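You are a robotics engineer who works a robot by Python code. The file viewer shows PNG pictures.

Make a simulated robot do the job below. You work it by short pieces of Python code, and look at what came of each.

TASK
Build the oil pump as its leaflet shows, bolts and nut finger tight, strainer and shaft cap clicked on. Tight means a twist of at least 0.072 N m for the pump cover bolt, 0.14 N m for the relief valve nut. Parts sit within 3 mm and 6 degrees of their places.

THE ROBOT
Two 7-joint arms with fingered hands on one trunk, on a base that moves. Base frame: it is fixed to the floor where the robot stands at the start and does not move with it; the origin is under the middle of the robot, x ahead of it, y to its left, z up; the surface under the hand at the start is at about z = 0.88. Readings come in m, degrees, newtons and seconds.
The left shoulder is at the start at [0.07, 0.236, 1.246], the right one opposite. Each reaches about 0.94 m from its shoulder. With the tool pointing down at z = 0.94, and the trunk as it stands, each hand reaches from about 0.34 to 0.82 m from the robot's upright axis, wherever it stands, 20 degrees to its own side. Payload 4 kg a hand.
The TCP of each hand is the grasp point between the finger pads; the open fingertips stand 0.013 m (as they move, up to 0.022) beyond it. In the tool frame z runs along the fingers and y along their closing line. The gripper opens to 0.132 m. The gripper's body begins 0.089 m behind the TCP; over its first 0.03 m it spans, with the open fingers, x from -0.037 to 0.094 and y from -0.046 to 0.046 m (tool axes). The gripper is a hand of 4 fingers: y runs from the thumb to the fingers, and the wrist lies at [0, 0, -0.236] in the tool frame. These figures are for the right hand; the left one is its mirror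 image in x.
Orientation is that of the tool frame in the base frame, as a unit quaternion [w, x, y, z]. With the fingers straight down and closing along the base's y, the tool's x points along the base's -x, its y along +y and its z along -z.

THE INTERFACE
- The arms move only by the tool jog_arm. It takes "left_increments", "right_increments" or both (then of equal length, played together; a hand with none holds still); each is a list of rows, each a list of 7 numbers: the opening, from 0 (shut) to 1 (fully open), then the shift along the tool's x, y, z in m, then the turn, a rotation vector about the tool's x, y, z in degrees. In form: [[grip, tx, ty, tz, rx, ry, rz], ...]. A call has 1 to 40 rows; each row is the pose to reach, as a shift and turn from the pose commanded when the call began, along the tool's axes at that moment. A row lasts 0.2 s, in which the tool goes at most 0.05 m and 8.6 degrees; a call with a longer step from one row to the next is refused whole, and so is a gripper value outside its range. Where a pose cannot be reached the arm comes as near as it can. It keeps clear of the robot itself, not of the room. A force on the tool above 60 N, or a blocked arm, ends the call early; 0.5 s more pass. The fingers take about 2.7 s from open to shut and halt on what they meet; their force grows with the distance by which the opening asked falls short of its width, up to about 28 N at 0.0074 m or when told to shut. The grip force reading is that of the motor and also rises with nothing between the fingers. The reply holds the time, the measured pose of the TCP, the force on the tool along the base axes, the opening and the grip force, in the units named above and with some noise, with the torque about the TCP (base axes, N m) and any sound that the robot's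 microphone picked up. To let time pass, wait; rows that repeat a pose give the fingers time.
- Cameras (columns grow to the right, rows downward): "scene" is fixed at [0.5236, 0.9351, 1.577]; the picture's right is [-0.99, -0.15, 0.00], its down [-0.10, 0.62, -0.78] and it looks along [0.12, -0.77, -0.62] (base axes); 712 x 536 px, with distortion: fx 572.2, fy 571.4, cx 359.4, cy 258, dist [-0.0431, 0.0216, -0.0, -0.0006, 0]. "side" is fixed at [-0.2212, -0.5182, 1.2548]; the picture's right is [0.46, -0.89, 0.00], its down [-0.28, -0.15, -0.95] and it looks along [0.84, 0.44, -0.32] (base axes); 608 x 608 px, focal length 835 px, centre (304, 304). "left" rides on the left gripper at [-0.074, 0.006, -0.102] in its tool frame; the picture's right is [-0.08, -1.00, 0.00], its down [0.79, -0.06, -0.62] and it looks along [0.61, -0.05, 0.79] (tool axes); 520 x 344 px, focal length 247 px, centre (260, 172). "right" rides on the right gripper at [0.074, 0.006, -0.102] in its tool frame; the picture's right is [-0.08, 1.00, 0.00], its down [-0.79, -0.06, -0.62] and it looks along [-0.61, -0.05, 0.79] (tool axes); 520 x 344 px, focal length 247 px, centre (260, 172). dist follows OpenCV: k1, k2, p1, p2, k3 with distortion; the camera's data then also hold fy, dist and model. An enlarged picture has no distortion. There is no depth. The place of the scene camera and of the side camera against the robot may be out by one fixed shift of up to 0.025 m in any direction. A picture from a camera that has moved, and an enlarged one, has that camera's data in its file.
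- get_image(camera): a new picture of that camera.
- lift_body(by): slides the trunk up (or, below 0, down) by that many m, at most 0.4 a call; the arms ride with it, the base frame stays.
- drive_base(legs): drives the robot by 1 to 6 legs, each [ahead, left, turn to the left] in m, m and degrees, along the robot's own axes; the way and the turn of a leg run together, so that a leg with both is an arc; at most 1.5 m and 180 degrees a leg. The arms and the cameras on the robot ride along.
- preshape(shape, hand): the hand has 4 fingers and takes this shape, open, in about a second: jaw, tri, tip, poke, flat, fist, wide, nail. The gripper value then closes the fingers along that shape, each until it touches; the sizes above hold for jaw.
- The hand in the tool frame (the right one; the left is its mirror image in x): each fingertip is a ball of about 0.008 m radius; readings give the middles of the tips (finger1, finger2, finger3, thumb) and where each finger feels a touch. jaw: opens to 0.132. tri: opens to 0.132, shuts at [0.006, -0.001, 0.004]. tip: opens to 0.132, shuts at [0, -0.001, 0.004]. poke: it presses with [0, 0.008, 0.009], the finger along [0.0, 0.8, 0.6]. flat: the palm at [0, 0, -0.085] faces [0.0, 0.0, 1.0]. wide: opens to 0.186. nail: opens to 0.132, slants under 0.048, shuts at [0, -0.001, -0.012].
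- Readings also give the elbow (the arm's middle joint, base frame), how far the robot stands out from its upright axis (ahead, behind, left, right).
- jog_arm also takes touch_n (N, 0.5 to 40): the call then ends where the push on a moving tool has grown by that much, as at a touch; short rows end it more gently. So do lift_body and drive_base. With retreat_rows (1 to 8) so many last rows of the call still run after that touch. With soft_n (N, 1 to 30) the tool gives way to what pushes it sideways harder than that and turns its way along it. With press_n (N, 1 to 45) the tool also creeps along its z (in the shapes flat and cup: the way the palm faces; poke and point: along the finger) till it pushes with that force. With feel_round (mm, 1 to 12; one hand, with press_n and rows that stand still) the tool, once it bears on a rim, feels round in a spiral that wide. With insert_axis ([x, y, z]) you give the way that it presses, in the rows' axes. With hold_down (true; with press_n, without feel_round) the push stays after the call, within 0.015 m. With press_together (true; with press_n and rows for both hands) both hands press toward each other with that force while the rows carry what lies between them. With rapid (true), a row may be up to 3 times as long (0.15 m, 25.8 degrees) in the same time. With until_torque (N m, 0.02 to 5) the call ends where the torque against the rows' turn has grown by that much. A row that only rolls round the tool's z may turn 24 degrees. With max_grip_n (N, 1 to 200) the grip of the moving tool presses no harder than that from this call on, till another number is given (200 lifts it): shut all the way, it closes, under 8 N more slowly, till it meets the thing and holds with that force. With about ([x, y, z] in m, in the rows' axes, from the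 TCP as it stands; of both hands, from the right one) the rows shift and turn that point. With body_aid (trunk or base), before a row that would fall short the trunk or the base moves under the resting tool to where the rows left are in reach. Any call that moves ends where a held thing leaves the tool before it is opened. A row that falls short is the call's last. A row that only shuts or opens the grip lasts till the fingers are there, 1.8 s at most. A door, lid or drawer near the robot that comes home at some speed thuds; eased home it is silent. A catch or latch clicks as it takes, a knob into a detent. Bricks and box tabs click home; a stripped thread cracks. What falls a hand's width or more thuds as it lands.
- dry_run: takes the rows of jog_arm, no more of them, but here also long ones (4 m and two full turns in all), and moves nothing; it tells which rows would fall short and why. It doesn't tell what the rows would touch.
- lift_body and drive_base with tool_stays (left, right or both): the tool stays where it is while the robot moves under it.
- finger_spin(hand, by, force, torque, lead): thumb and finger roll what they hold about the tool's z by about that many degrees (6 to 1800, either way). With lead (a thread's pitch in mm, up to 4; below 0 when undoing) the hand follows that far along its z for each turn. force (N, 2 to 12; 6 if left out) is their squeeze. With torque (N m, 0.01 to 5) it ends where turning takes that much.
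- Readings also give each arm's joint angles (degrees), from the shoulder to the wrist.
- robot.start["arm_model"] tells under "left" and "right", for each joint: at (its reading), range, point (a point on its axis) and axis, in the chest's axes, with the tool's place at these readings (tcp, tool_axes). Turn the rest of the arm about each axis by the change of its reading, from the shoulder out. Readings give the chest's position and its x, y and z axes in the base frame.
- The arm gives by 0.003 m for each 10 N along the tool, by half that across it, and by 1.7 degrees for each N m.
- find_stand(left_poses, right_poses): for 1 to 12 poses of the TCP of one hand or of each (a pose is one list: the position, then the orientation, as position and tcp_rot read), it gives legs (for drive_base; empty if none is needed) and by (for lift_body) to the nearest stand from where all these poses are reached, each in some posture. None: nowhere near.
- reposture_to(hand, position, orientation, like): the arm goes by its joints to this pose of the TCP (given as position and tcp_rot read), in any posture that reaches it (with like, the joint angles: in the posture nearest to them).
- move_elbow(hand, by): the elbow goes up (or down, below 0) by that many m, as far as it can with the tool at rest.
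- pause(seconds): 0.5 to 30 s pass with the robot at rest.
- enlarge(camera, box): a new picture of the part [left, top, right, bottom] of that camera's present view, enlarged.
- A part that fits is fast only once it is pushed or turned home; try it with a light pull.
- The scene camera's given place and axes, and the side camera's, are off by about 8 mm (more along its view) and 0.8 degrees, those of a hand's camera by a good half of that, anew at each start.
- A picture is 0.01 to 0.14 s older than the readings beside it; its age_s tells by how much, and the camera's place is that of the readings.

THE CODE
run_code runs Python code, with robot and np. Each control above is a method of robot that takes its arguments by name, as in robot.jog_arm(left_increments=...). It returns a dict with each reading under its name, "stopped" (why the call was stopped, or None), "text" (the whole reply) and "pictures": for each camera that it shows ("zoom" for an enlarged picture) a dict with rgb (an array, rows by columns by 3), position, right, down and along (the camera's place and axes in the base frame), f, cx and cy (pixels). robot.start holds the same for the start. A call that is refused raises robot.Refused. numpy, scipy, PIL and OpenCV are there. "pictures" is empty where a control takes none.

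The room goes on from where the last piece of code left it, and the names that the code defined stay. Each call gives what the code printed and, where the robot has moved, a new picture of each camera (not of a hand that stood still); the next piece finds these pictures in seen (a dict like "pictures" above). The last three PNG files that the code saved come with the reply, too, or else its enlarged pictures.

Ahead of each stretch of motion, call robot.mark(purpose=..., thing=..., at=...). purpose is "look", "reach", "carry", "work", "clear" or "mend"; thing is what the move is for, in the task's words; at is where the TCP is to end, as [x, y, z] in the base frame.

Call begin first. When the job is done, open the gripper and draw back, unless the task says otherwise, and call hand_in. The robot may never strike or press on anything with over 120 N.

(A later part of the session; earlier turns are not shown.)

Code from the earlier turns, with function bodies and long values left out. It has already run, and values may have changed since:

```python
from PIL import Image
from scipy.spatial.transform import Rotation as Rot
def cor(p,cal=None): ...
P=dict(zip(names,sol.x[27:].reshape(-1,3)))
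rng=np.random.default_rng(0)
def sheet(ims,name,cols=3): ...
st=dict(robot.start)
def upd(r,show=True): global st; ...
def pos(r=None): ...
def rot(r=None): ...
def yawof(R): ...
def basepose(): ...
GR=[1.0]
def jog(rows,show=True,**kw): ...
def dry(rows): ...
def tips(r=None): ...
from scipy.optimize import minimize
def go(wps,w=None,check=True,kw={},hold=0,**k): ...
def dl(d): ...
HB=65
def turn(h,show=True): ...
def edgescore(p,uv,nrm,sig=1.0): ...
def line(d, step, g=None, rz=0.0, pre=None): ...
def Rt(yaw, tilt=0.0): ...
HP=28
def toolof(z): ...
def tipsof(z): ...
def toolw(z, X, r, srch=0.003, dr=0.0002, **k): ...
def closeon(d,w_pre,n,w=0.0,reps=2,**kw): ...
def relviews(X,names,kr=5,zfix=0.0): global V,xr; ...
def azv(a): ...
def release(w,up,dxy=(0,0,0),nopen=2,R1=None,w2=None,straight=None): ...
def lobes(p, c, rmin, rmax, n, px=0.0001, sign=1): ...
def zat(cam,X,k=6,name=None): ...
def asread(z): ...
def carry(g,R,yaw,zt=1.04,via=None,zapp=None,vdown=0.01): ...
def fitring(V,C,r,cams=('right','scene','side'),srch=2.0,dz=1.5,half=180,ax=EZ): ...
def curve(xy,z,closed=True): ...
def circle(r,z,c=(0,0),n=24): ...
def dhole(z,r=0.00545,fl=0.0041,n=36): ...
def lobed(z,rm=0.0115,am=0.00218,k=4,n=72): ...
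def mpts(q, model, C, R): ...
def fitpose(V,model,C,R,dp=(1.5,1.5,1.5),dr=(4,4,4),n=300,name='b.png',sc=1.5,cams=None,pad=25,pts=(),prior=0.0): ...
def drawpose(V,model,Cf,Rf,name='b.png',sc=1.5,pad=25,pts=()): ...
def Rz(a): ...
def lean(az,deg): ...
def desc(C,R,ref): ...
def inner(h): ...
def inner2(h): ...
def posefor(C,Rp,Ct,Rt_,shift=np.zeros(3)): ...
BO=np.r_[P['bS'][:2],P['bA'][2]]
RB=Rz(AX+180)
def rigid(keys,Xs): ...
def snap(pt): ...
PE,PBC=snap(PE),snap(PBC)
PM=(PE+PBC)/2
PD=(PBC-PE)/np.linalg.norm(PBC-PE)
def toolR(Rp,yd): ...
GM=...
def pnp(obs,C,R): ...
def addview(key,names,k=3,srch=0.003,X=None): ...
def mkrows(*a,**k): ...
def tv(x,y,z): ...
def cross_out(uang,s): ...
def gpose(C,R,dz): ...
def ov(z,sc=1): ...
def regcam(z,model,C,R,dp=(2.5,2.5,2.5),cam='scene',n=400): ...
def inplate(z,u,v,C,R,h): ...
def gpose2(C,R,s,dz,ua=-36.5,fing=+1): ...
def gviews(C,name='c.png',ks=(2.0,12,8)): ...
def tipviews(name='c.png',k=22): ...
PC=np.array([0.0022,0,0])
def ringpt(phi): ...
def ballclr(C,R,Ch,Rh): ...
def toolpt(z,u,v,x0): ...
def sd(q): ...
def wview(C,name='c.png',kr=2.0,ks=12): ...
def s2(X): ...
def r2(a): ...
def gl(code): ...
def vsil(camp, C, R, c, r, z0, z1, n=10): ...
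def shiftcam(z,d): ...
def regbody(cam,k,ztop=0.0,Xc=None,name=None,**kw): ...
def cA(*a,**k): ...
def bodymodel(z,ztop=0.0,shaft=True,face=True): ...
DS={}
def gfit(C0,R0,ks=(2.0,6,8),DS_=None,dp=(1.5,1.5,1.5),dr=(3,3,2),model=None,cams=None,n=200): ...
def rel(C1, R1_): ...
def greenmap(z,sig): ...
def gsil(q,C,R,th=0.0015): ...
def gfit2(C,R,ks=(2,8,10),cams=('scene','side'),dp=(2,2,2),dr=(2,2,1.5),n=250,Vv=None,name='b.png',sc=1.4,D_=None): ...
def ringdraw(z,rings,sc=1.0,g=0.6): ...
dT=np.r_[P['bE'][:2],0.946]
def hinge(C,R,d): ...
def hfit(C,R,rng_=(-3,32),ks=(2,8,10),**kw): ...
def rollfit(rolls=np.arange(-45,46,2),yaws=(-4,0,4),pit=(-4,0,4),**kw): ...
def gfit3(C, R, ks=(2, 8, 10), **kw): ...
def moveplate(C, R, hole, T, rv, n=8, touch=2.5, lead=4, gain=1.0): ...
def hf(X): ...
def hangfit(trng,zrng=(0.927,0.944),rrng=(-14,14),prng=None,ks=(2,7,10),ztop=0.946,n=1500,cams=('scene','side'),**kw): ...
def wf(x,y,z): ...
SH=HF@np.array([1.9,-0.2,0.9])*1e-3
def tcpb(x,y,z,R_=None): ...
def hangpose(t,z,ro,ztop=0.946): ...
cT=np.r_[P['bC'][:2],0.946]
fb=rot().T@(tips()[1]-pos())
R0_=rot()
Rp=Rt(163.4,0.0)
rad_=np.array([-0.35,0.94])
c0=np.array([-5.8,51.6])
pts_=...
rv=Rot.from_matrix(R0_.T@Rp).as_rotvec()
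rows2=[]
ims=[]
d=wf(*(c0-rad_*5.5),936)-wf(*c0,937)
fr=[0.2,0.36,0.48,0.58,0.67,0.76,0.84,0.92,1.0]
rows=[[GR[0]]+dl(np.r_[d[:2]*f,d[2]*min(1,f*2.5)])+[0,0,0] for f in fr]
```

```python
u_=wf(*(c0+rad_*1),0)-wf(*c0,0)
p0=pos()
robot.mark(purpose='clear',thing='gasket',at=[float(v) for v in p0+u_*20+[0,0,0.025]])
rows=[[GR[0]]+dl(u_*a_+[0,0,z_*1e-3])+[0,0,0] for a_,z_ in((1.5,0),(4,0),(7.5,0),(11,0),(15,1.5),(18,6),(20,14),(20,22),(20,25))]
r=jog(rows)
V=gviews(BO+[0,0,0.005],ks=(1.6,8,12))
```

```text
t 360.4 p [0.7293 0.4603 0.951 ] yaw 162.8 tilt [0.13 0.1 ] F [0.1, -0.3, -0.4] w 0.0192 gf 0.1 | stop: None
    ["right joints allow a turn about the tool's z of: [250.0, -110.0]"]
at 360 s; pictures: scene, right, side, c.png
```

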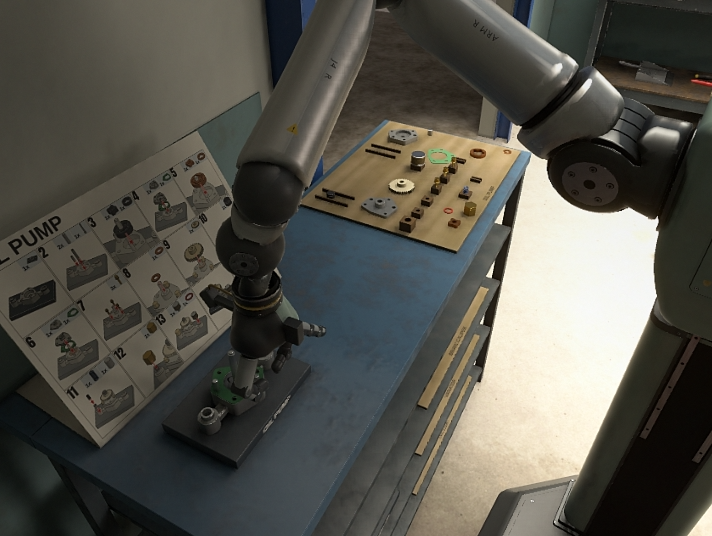

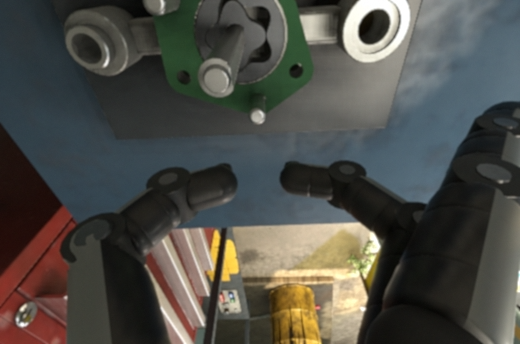

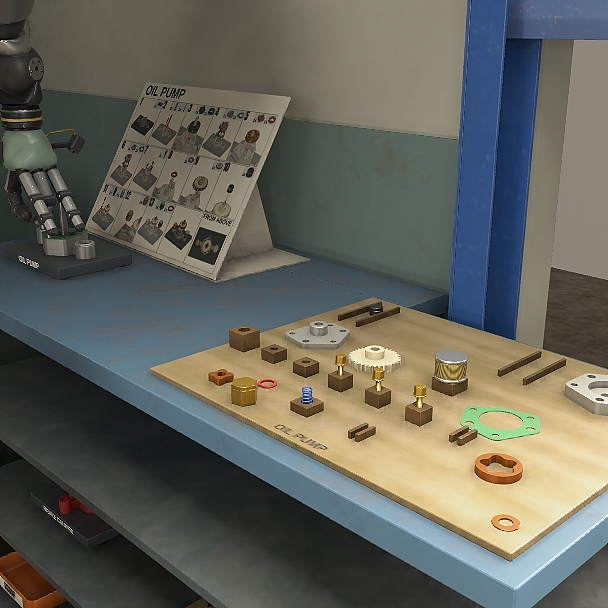

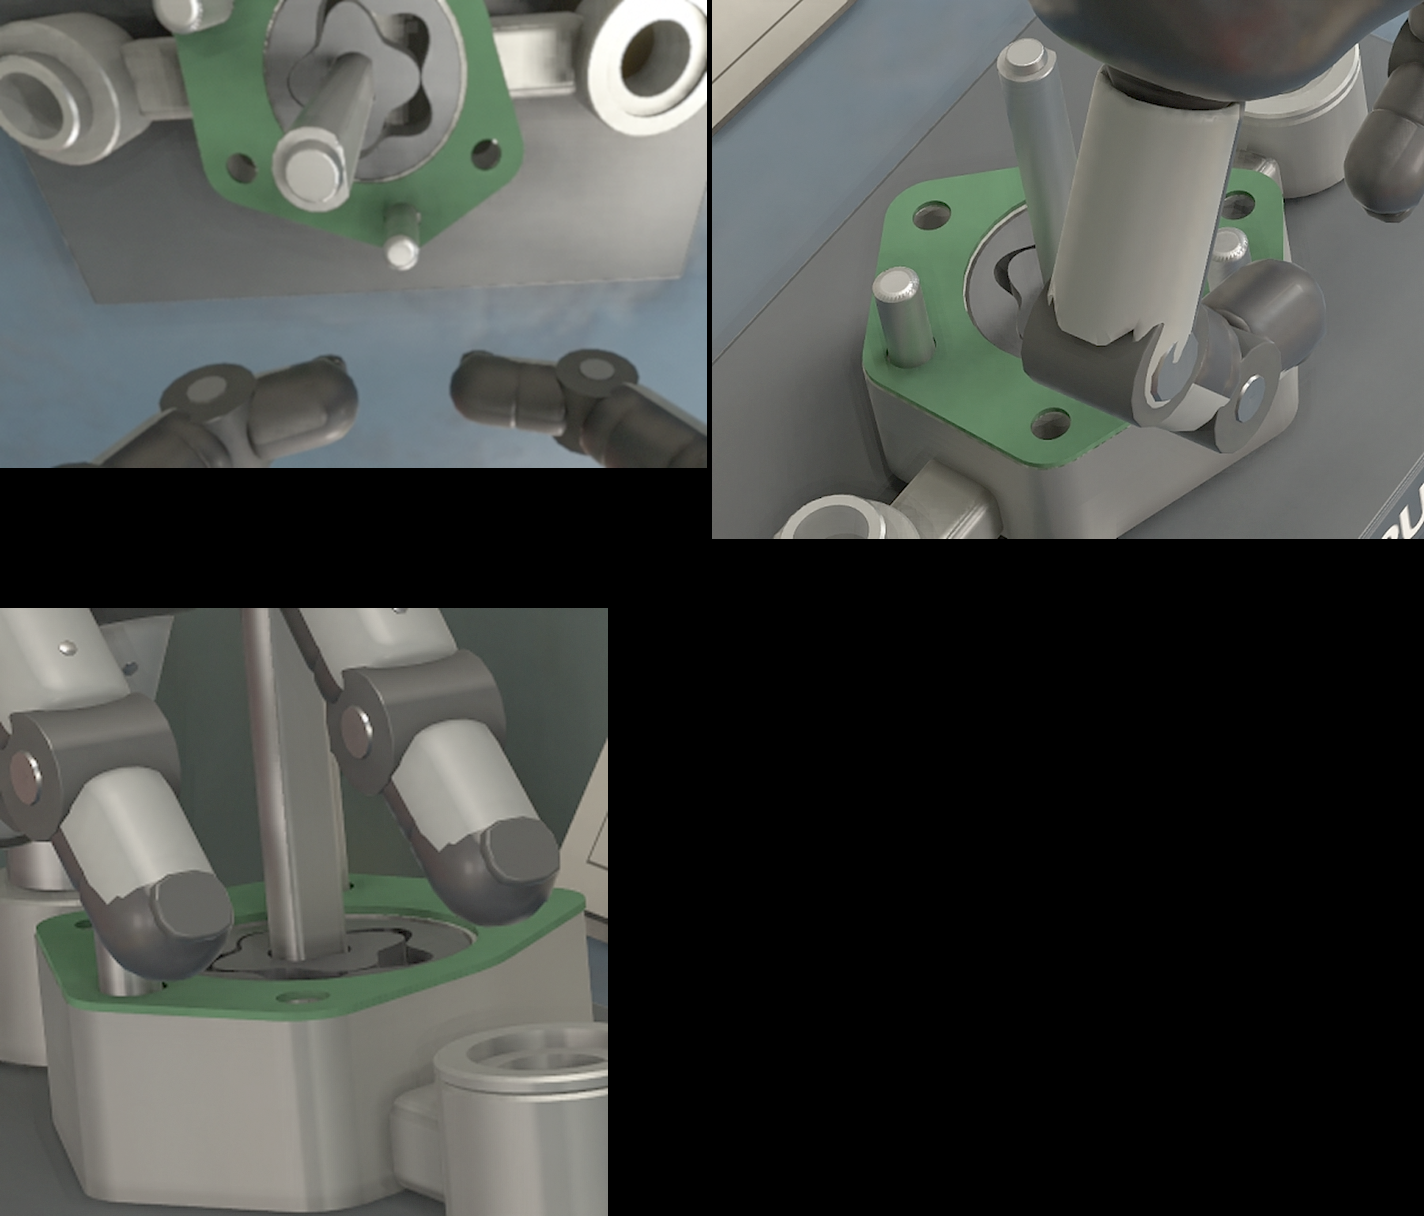

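```python
HM=[GM[0]]+[cA(0.0209,0,PC[:2],40)]+GM[2:]
C0=np.array([0.6265,-0.4211,0.9016])
Vm={'scene':zat('scene',C0,12),'side':zat('side',C0,8)}
Cm,Rm=fitpose(Vm,HM,C0,Rz(251.7),dp=(5,5,0.5),dr=(0.2,0.2,8),n=1200,sc=1.3)
desc(Cm,Rm,C0);print(Cm,PM,PD,PE,PBC)
```

```text
at [-0.04  1.23  0.16] lean 0.0 toward -47 turn 250.3
[ 0.6269 -0.4199  0.9018] [0.0028 0.0011 0.    ] [ 0.5509 -0.8346  0.    ] [-0.0174  0.0317  0.    ] [ 0.023  -0.0295  0.    ]
at 360 s; pictures: b.png
```

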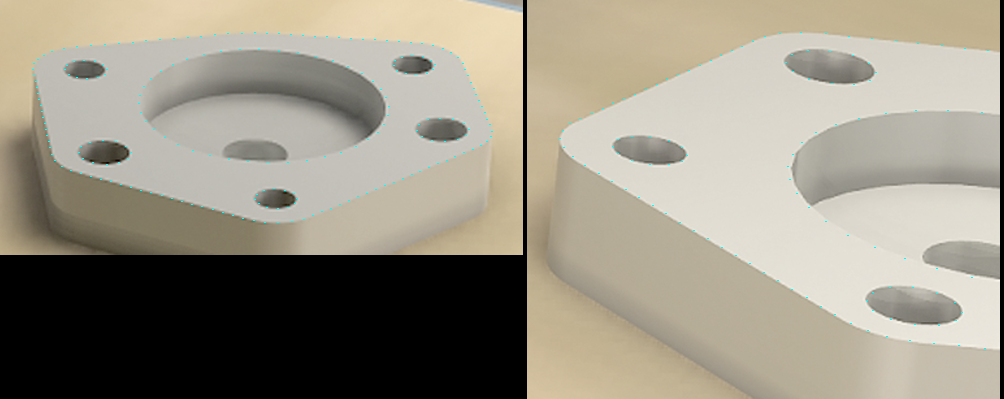

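```python
b=basepose()[:2];p=pos()
gH=Cm+Rm@PM
robot.mark(purpose='reach',thing='middle housing',at=[float(gH[0]),float(gH[1]),0.902])
q=np.r_[b+azv(-5)[:2]*0.69,1.02]
go([p+[-0.005,-0.02,0.05],q],w=0.132,yaw=141,R1=Rt(141,0),acc=0.01,rnd=0.03,gspan=(0.3,1))
turn(HP)
upd(robot.preshape(shape='tri',hand='right'));GR[0]=min(1,st['right_grip_width']/0.132)
print((tips()-pos())@rot()*1e3)
yH=103.8
go([np.r_[gH[:2]+(pos()-gH)[:2]*0.15,0.985],np.r_[gH[:2],0.945]],w=0.092,yaw=yH,R1=Rt(yH,0),acc=0.01,rnd=0.03,rspan=(0,0.7))
print((tips()-pos())@rot()*1e3)
V=gviews(Cm+[0,0,0.02],ks=(1.5,8,5))
```

```text
t 363.0 p [0.7794 0.2764 1.0203] yaw 141.4 tilt [-0.04 -0.11] F [0.2, 0.1, 0.7] w 0.0605 gf 0.0 | stop: None
    ["right joints allow a turn about the tool's z of: [250.0, -110.0]"]
t 365.5 p [ 0.6057 -0.1246  1.0215] yaw 104.5 tilt [ 0.09 -0.07] F [0.6, 1.0, -0.4] w 0.132 gf 0.0 | stop: None
t 366.4 p [ 0.606 -0.125  1.021] yaw 104.5 tilt [ 0.02 -0.16] F [0.1, -0.3, -0.1] w 0.132 gf 0.1 | stop: None
[[ 23.3  70.2   7.6]
 [  0.1  74.4   6.2]
 [-23.3 102.7 -11.7]
 [ -0.1 -74.8   3.7]]
t 369.9 p [ 0.6264 -0.4227  0.9436] yaw 104.1 tilt [-0.02  0.16] F [0.5, -0.1, 0.3] w 0.0924 gf 0.1 | stop: None
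    ["right joints allow a turn about the tool's z of: [280.0, -130.0]"]
[[ 22.8  54.3   5.2]
 [  0.   54.7   5.5]
 [-22.6 100.3 -10.1]
 [ -0.9 -56.3   3.2]]
at 370 s; pictures: scene, right, left, side, c.png
```

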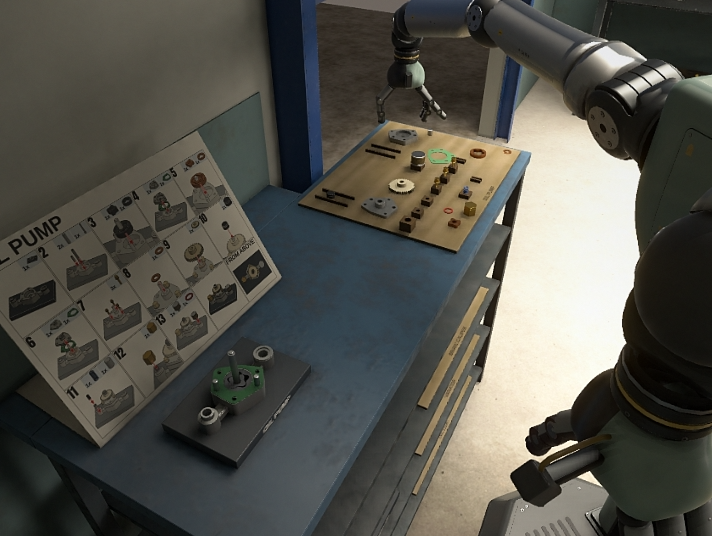

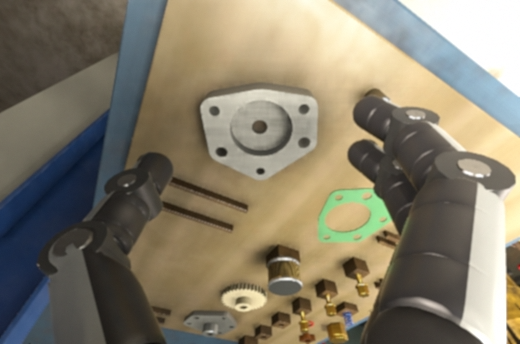

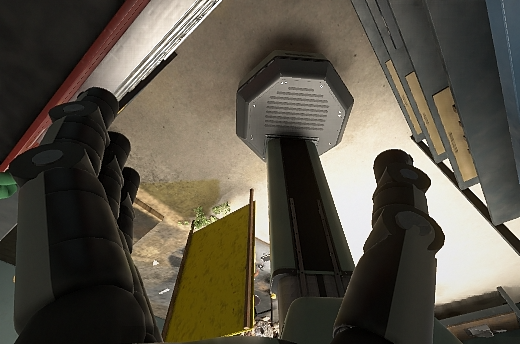

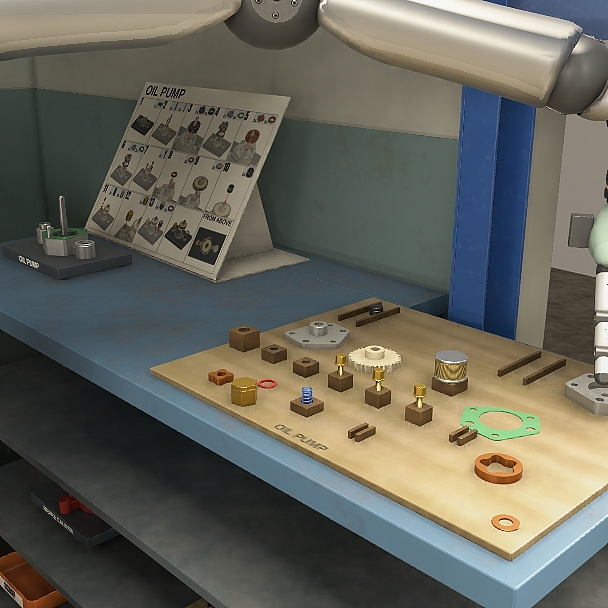

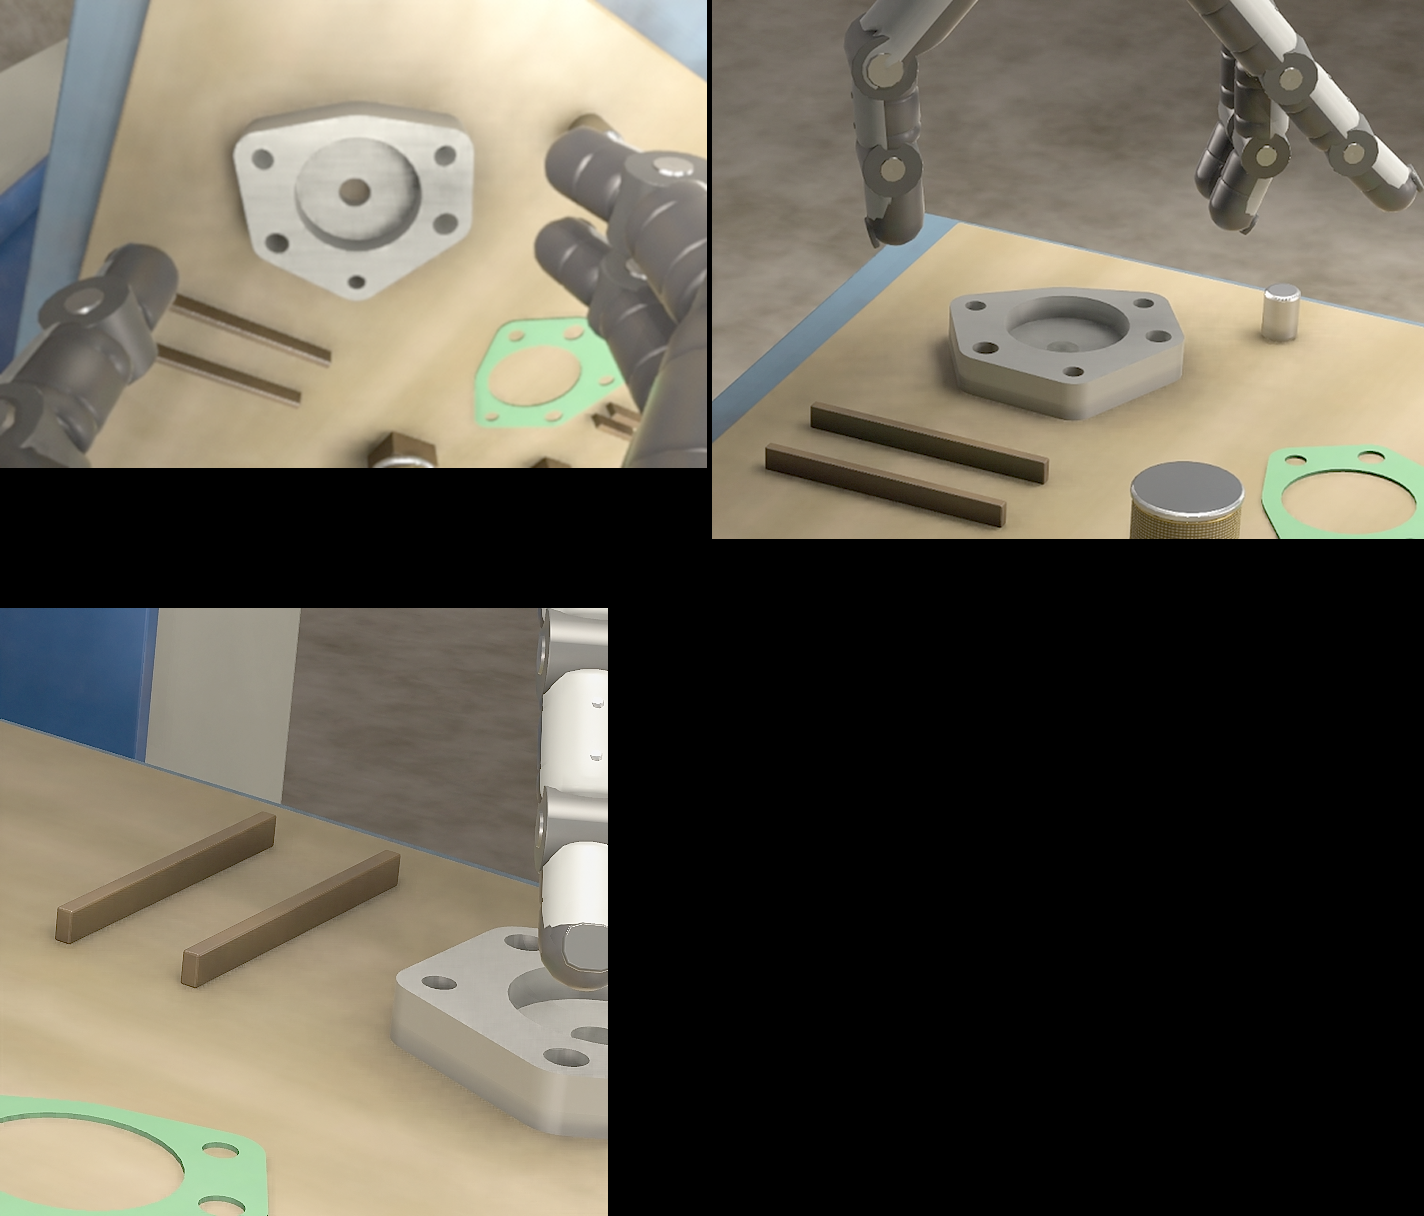

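```python
Cr,Rr=fitpose({'right':zat('right',Cm,2.5)},HM,Cm,Rm,dp=(3,3,0.05),dr=(0.05,0.05,2),n=300,name=None);desc(Cr,Rr,Cm)
nv=np.array([0.8346,0.5509,0]);Cuse=(Cr+Cm)/2
gH=Cuse+Rm@(PM-0.0054*nv);gH[2]=0.9028
robot.mark(purpose='reach',thing='middle housing',at=[float(v) for v in gH])
RH=Rt(103.8,1.2)
go([gH+[0,0,0.022],gH],w=0.084,yaw=103.8,R1=RH,acc=0.006,vmax=0.015,rnd=0.008,gspan=(0,0.4),rspan=(0,0.5),kw=dict(touch_n=3))
print(tips(),st.get('right_touch'))
V=gviews(Cm,ks=(1.6,8,5))
```

```text
at [-0.93  0.97  0.36] lean 0.4 toward 32 turn 250.6
t 372.1 p [ 0.6277 -0.4173  0.9048] yaw 103.8 tilt [-1.34 -0.41] F [-0.2, 0.1, -0.3] w 0.0837 gf 0.2 | stop: None
    ["right joints allow a turn about the tool's z of: [270.0, -130.0]"]
[[ 0.5848 -0.4513  0.9011]
 [ 0.5786 -0.4294  0.9008]
 [ 0.5239 -0.4194  0.9197]
 [ 0.6776 -0.4046  0.9006]] None
at 372 s; pictures: scene, right, side, c.png
```

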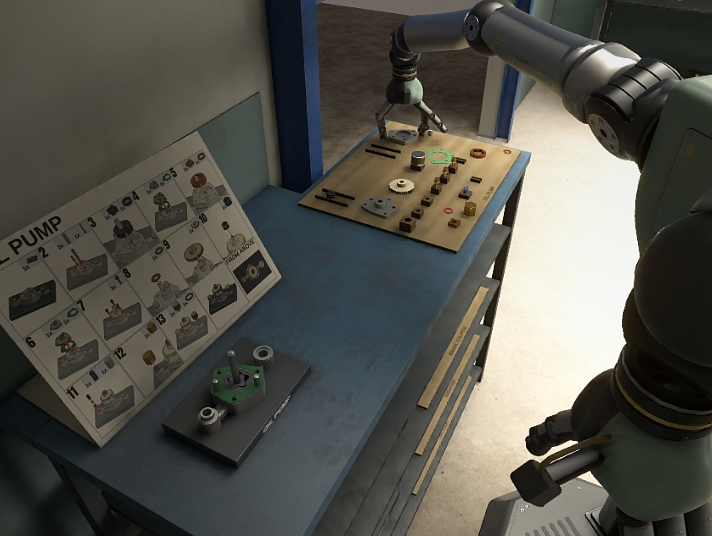

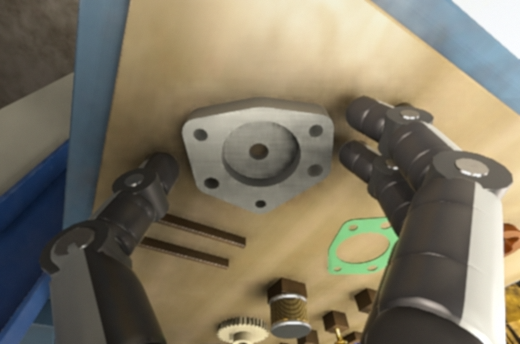

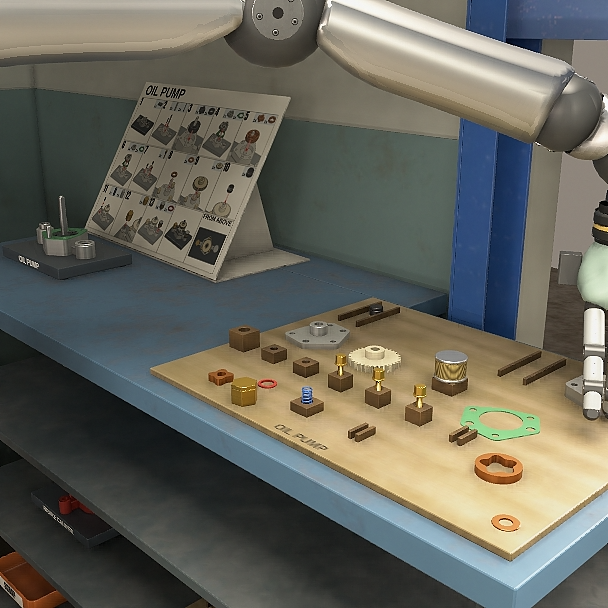

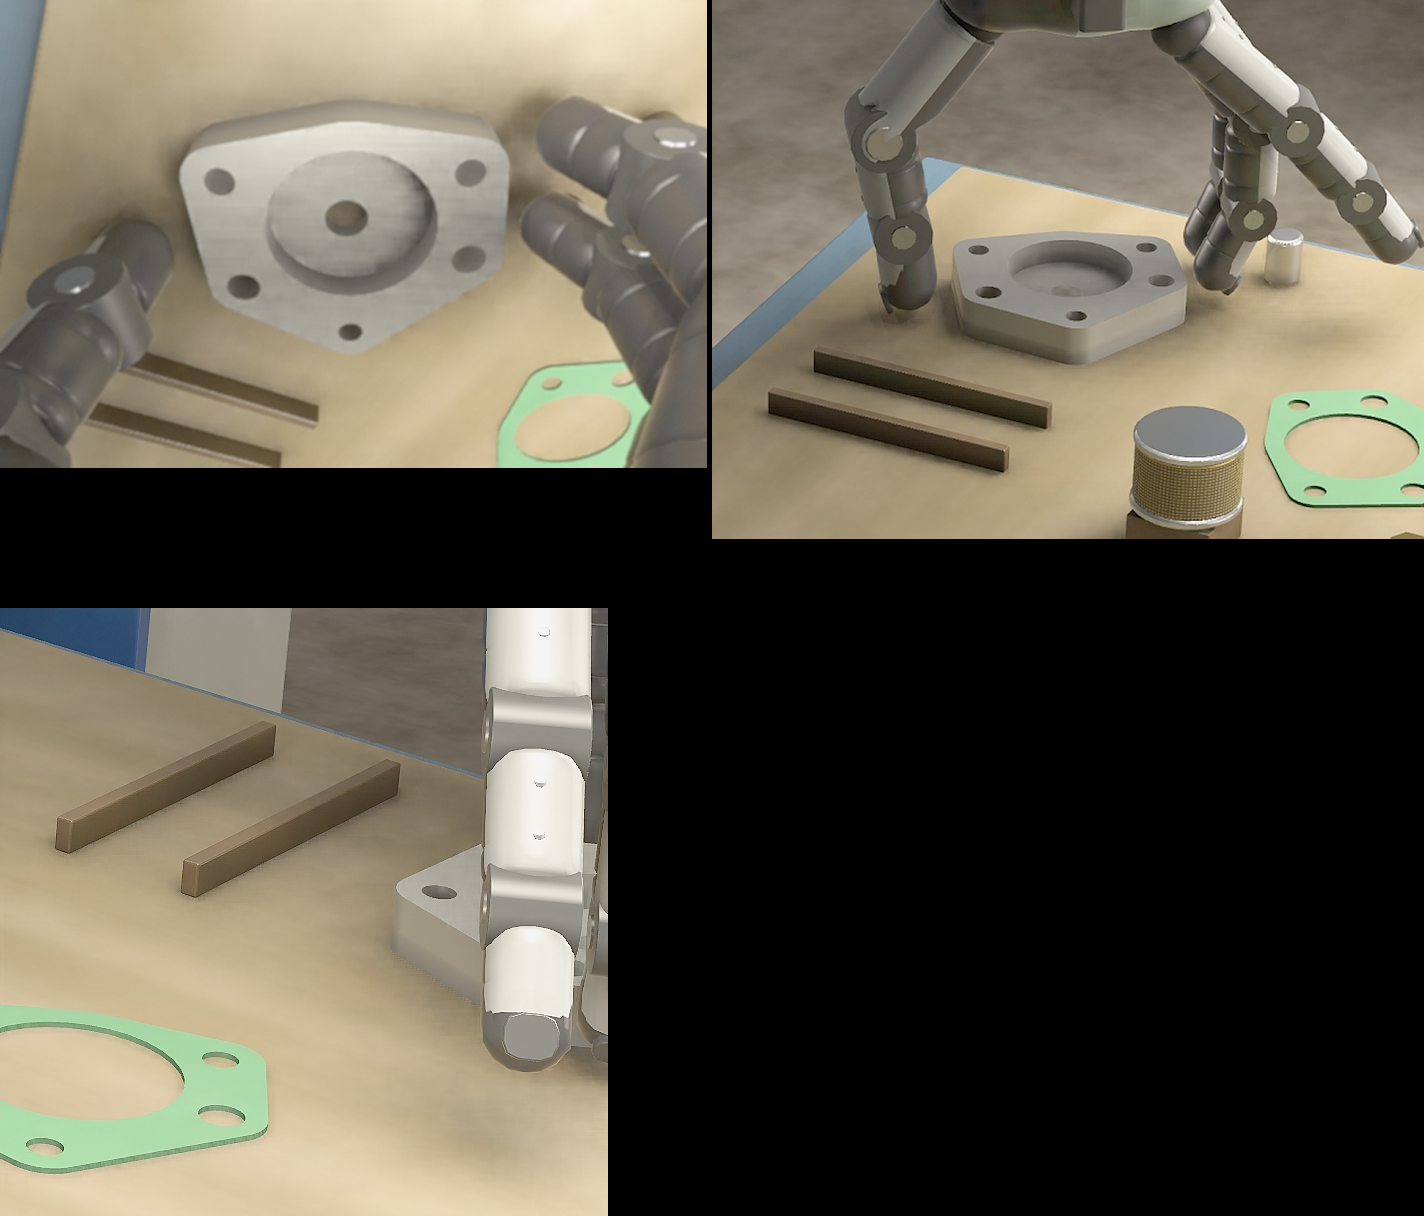

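```python
r=jog(line([0,0,-0.0036],0.0012),touch_n=2)
r=jog([[0.060/0.132,0,0,0,0,0,0]]*2,max_grip_n=14)
print(tips(),st.get('right_touch'))
V=gviews(Cm,ks=(1.6,8,5))
```

```text
t 373.5 p [ 0.6266 -0.4169  0.9034] yaw 103.8 tilt [-1.34 -0.41] F [-0.5, -0.7, 1.5] w 0.0836 gf 0.1 | stop: stopped in row 3 (right hand): the force on the tool changed by as much as was asked; the commanded pose now lies on the row's line, as far along as the tool got
    ['right_touch: [-, -, -, [-0.0016, -0.0583, 0.013]]', "right joints allow a turn about the tool's z of: [270.0, -130.0]", "stopped in row 3 (right hand): the force on the tool changed by as much as was asked; the commanded pose now lies on the row's line, as far along as the tool got"]
t 375.0 p [ 0.6268 -0.4166  0.9034] yaw 103.9 tilt [-1.02 -0.37] F [-0.2, 0.0, 1.7] w 0.0658 gf 13.9 | stop: None
    ['left_mean force: [-0.13, 0.13, 0.11]', 'right_mean force: [0.25, 0.02, 1.81]', 'right_touch: [[0.0192, 0.0327, 0.0044], [0.0, 0.0352, 0.0056], -, [-0.0004, -0.0387, 0.0055]]', "right joints allow a turn about the tool's z of: [270.0, -130.0]"]
[[ 0.5959 -0.4483  0.8991]
 [ 0.5861 -0.4261  0.8991]
 [ 0.5327 -0.4157  0.9082]
 [ 0.6711 -0.4056  0.9   ]] [[0.0192, 0.0327, 0.0044], [0.0, 0.0352, 0.0056], None, [-0.0004, -0.0387, 0.0055]]
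at 375 s; pictures: scene, right, side, c.png
```

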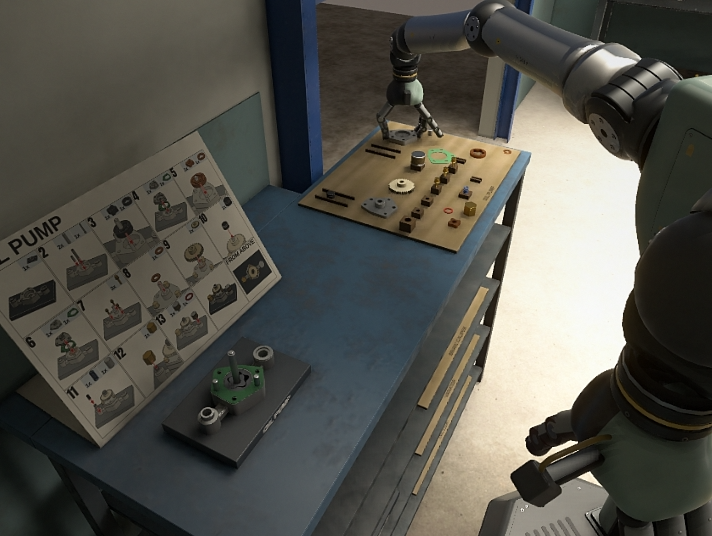

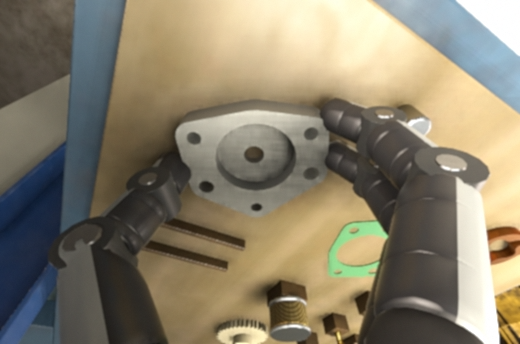

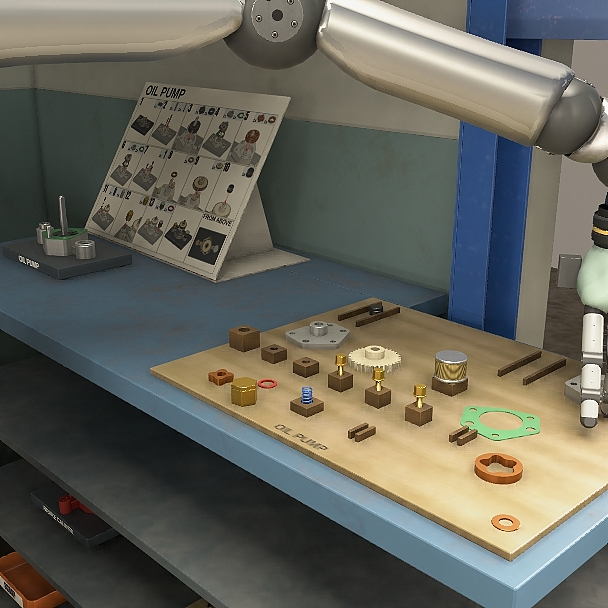

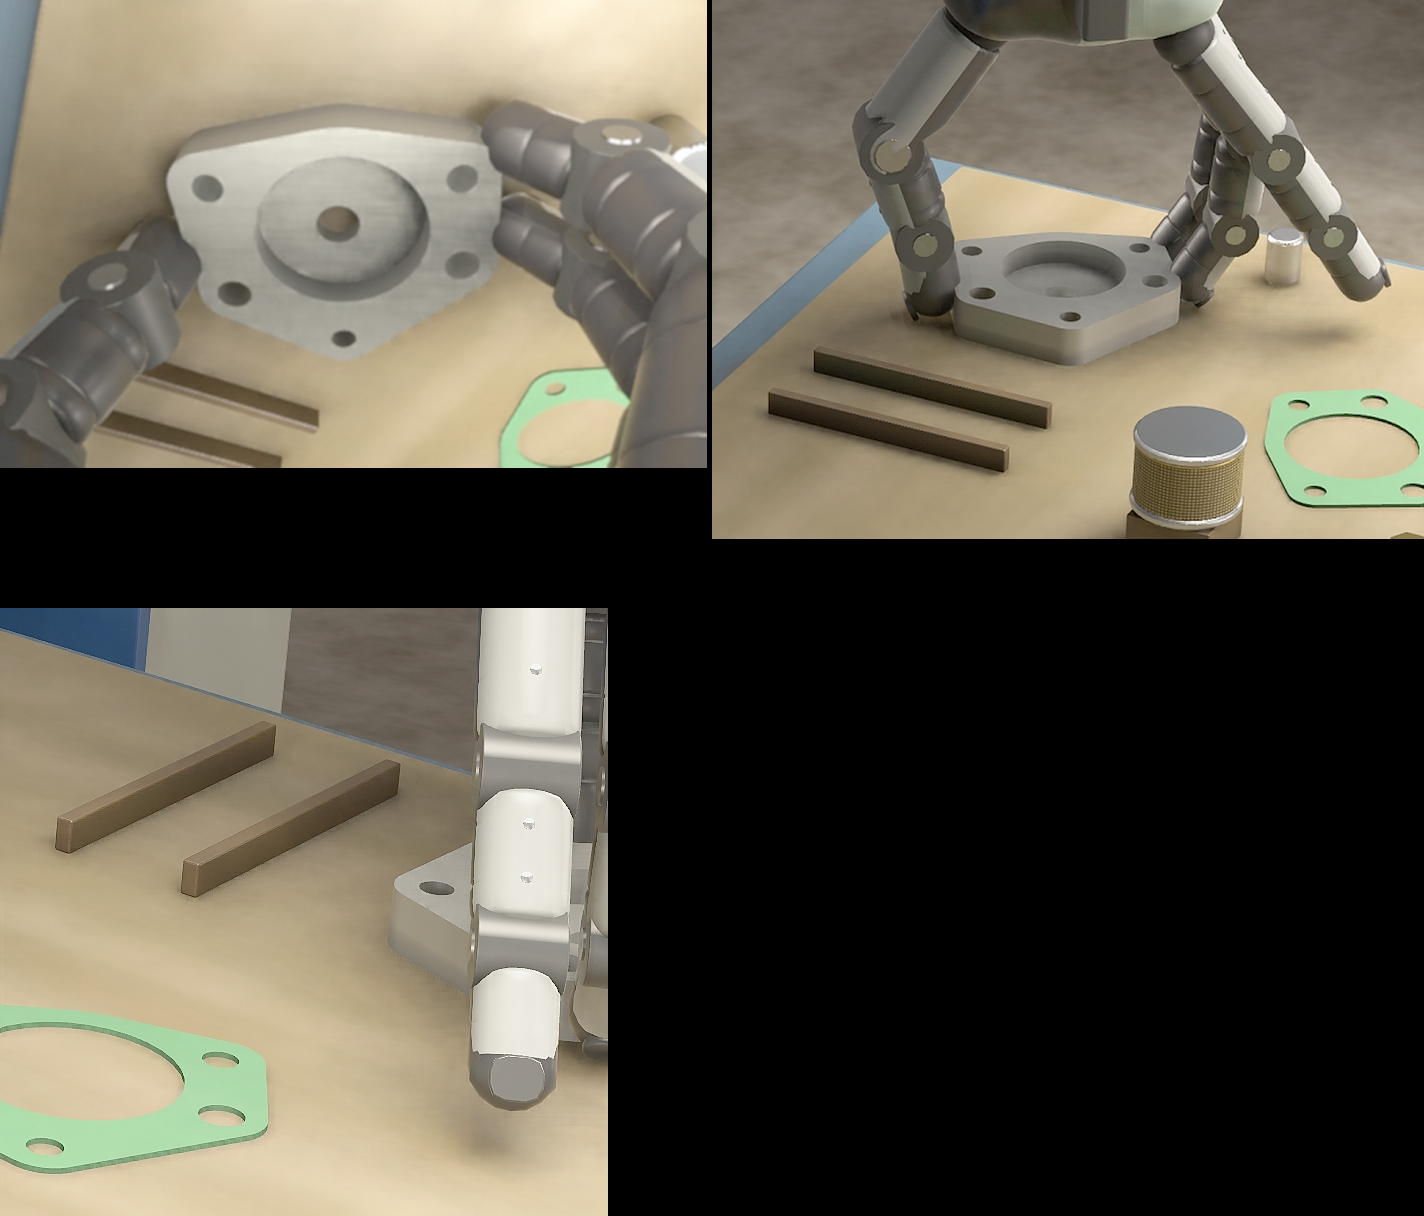

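```python
p0=pos()
robot.mark(purpose='carry',thing='middle housing',at=[float(v) for v in p0+[0,0,0.03]])
r=jog([[GR[0]]+dl([0,0,z*1e-3])+[0,0,0] for z in (2,6,13,21,27,30)])
print(st.get('right_touch'))
C0=Cm+pos()-p0+tv(0,-2,0)
Vm={'right':zat('right',C0,2.2),'scene':zat('scene',C0,10)}
Ch,Rh=fitpose(Vm,HM,C0,Rm,dp=(2,2,2),dr=(3,3,2),n=400,sc=1.3)
desc(Ch,Rh,C0)
HT=(rot().T@(Ch-pos()),rot().T@Rh);print(HT[0]*1e3,Rot.from_matrix(HT[1]).as_euler('zyx',degrees=True))
```

```text
t 376.6 p [ 0.6261 -0.4165  0.9315] yaw 103.8 tilt [-1.25 -0.48] F [-0.2, 0.6, -0.6] w 0.0657 gf 14.1 | stop: None
    ['right_touch: [[0.0206, 0.0329, 0.0059], [-0.0003, 0.0344, 0.0053], -, [-0.0008, -0.0373, 0.0029]]', "right joints allow a turn about the tool's z of: [280.0, -140.0]"]
[[0.0206, 0.0329, 0.0059], [-0.0003, 0.0344, 0.0053], None, [-0.0008, -0.0373, 0.0029]]
at [-0.09  1.64  1.99] lean 0.0 toward 130 turn 251.1
[ 1.8049 -2.0422 -0.3508] [ -32.6679    0.1286 -178.6561]
at 377 s; pictures: scene, right, side, b.png
```

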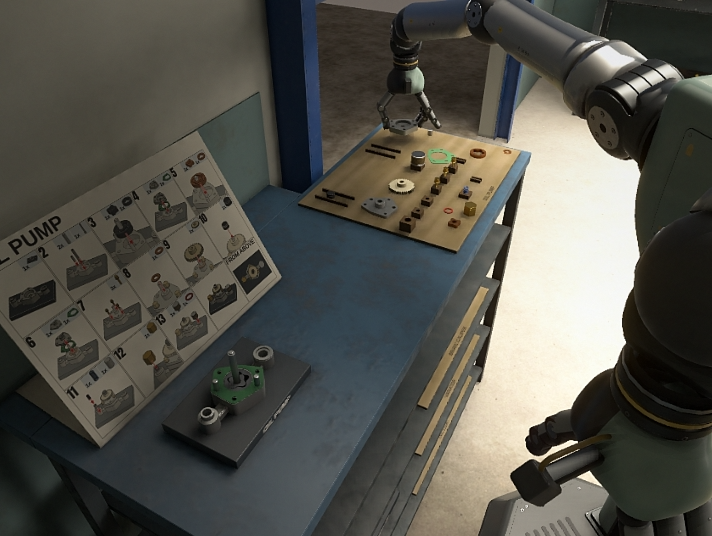

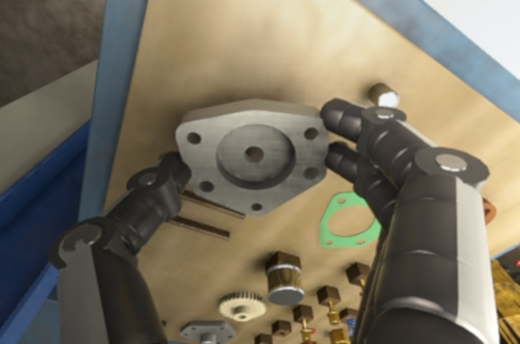

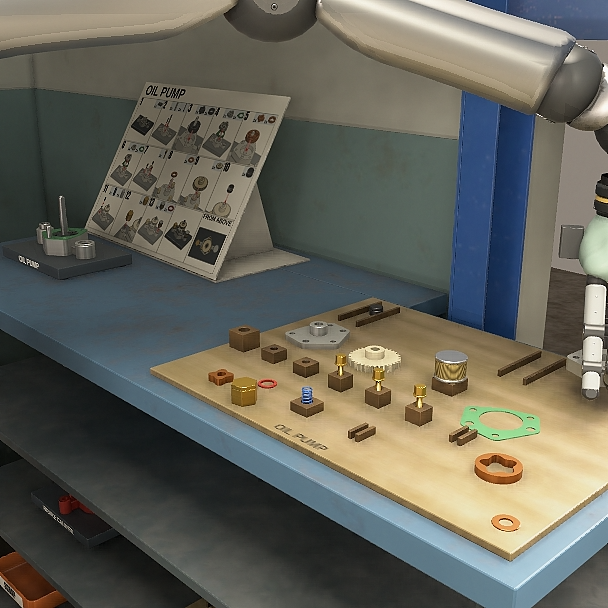

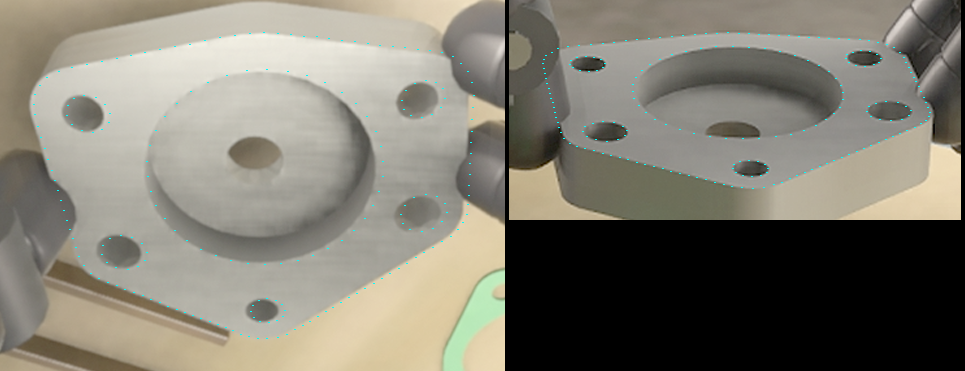

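```python
def topof(X,r0,r1,dz,rngs=(2,2,0.8),name=None):
    # centre of a chamfered peg's top, from the fixed cameras
    Vv={c:shiftcam(zat(c,X,k),DS[c]) for c,k in(('scene',30),('side',40))};Q={c:cor(Vv[c]) for c in Vv}
    M={c:[cA(r0,0,(0,0),20)]+vsil(Q[c]['position'],X,np.eye(3),(0,0),r1,-dz-0.005,-dz,6) for c in Vv}
    f=lambda x,sig:-sum(edgescore(Vv[c],*mpts(Q[c],M[c],X+x*1e-3,np.eye(3)),sig).mean() for c in Vv)
    cand=sorted(rng.uniform(-1,1,(500,3))*rngs,key=lambda x:f(x,2.0))[:3]
    o=min((minimize(f,x,args=(1.5,),method='Nelder-Mead',options=dict(initial_simplex=x+np.vstack([np.zeros(3),0.2*np.eye(3)]),xatol=0.01)) for x in cand),key=lambda o:o.fun)
    Xf=X+o.x*1e-3;ims=[]
    for c in Vv: drawpose({c:Vv[c]},M[c],Xf,np.eye(3),'x.png',1.5);ims.append(np.array(Image.open('x.png')))
    return Xf,ims
al=[]
for nm_,X,a_ in(('S',np.r_[P['bS'][:2],0.9878],(0.003,0.005,0.003)),('E',dT,(0.0028,0.0039,0.001)),('C',cT,(0.0028,0.0039,0.001))):
    Xf,ims=topof(X,*a_);al+=ims;P['top'+nm_]=Xf;print(nm_,((Xf-X)*1e3).round(1))
sheet(al,'x.png',6)
Ct=np.r_[P['topS'][:2],0.9885+0.0134+0.005]
Rg=RB@HT[1].T;g=Ct-Rg@HT[0]-np.array([1.2,0.3,-0.5])*1e-3
robot.mark(purpose='carry',thing='middle housing',at=[float(v) for v in g])
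p=pos();b=basepose()[:2];q=np.r_[b+azv(-43)[:2]*0.67,1.02]
go([p+[0,0,0.04],q],acc=0.008,rnd=0.03,yaw=85,R1=Rot.from_euler('z',85-103.8,degrees=True).as_matrix()@rot(),rspan=(0.3,1))
turn(HB)
go([[g[0],g[1],1.026],g],acc=0.007,vmax=0.03,rnd=0.015,yaw=yawof(Rg),R1=Rg,rspan=(0,0.7))
print(st.get('right_touch'))
V=gviews(Ct-[0,0,0.015],ks=(1.8,6,9))
```

```text
S [ 0.2 -0.3  0.5]
E [-0.1 -0.4  0.8]
C [-0.1 -0.1  0.2]
t 380.3 p [ 0.5781 -0.1234  1.0205] yaw 85.1 tilt [-1.21  0.13] F [0.1, 0.4, -1.1] w 0.0658 gf 13.9 | stop: None
    ['right_touch: [[0.0201, 0.0332, 0.0056], [-0.0004, 0.0352, 0.0059], -, [0.0004, -0.0379, 0.0033]]', "right joints allow a turn about the tool's z of: [230.0, -120.0]"]
t 382.5 p [0.7561 0.2651 1.0204] yaw 122.1 tilt [-1.06 -0.73] F [-0.5, 0.1, -0.7] w 0.0657 gf 13.9 | stop: None
    ['right_touch: [[0.0199, 0.0328, 0.0051], [0.0009, 0.0352, 0.0049], -, [0.0001, -0.0381, 0.003]]']
t 385.2 p [0.7816 0.447  1.006 ] yaw 104.0 tilt [-1.25 -0.48] F [-0.4, 0.6, -1.3] w 0.0652 gf 14.0 | stop: None
    ['right_touch: [[0.0208, 0.033, 0.0051], [0.0, 0.0351, 0.0047], -, [-0.0007, -0.0386, 0.0034]]', "right joints allow a turn about the tool's z of: [200.0, -160.0]"]
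[[0.0208, 0.033, 0.0051], [0.0, 0.0351, 0.0047], None, [-0.0007, -0.0386, 0.0034]]
at 385 s; pictures: scene, right, left, side, x.png, c.png
```

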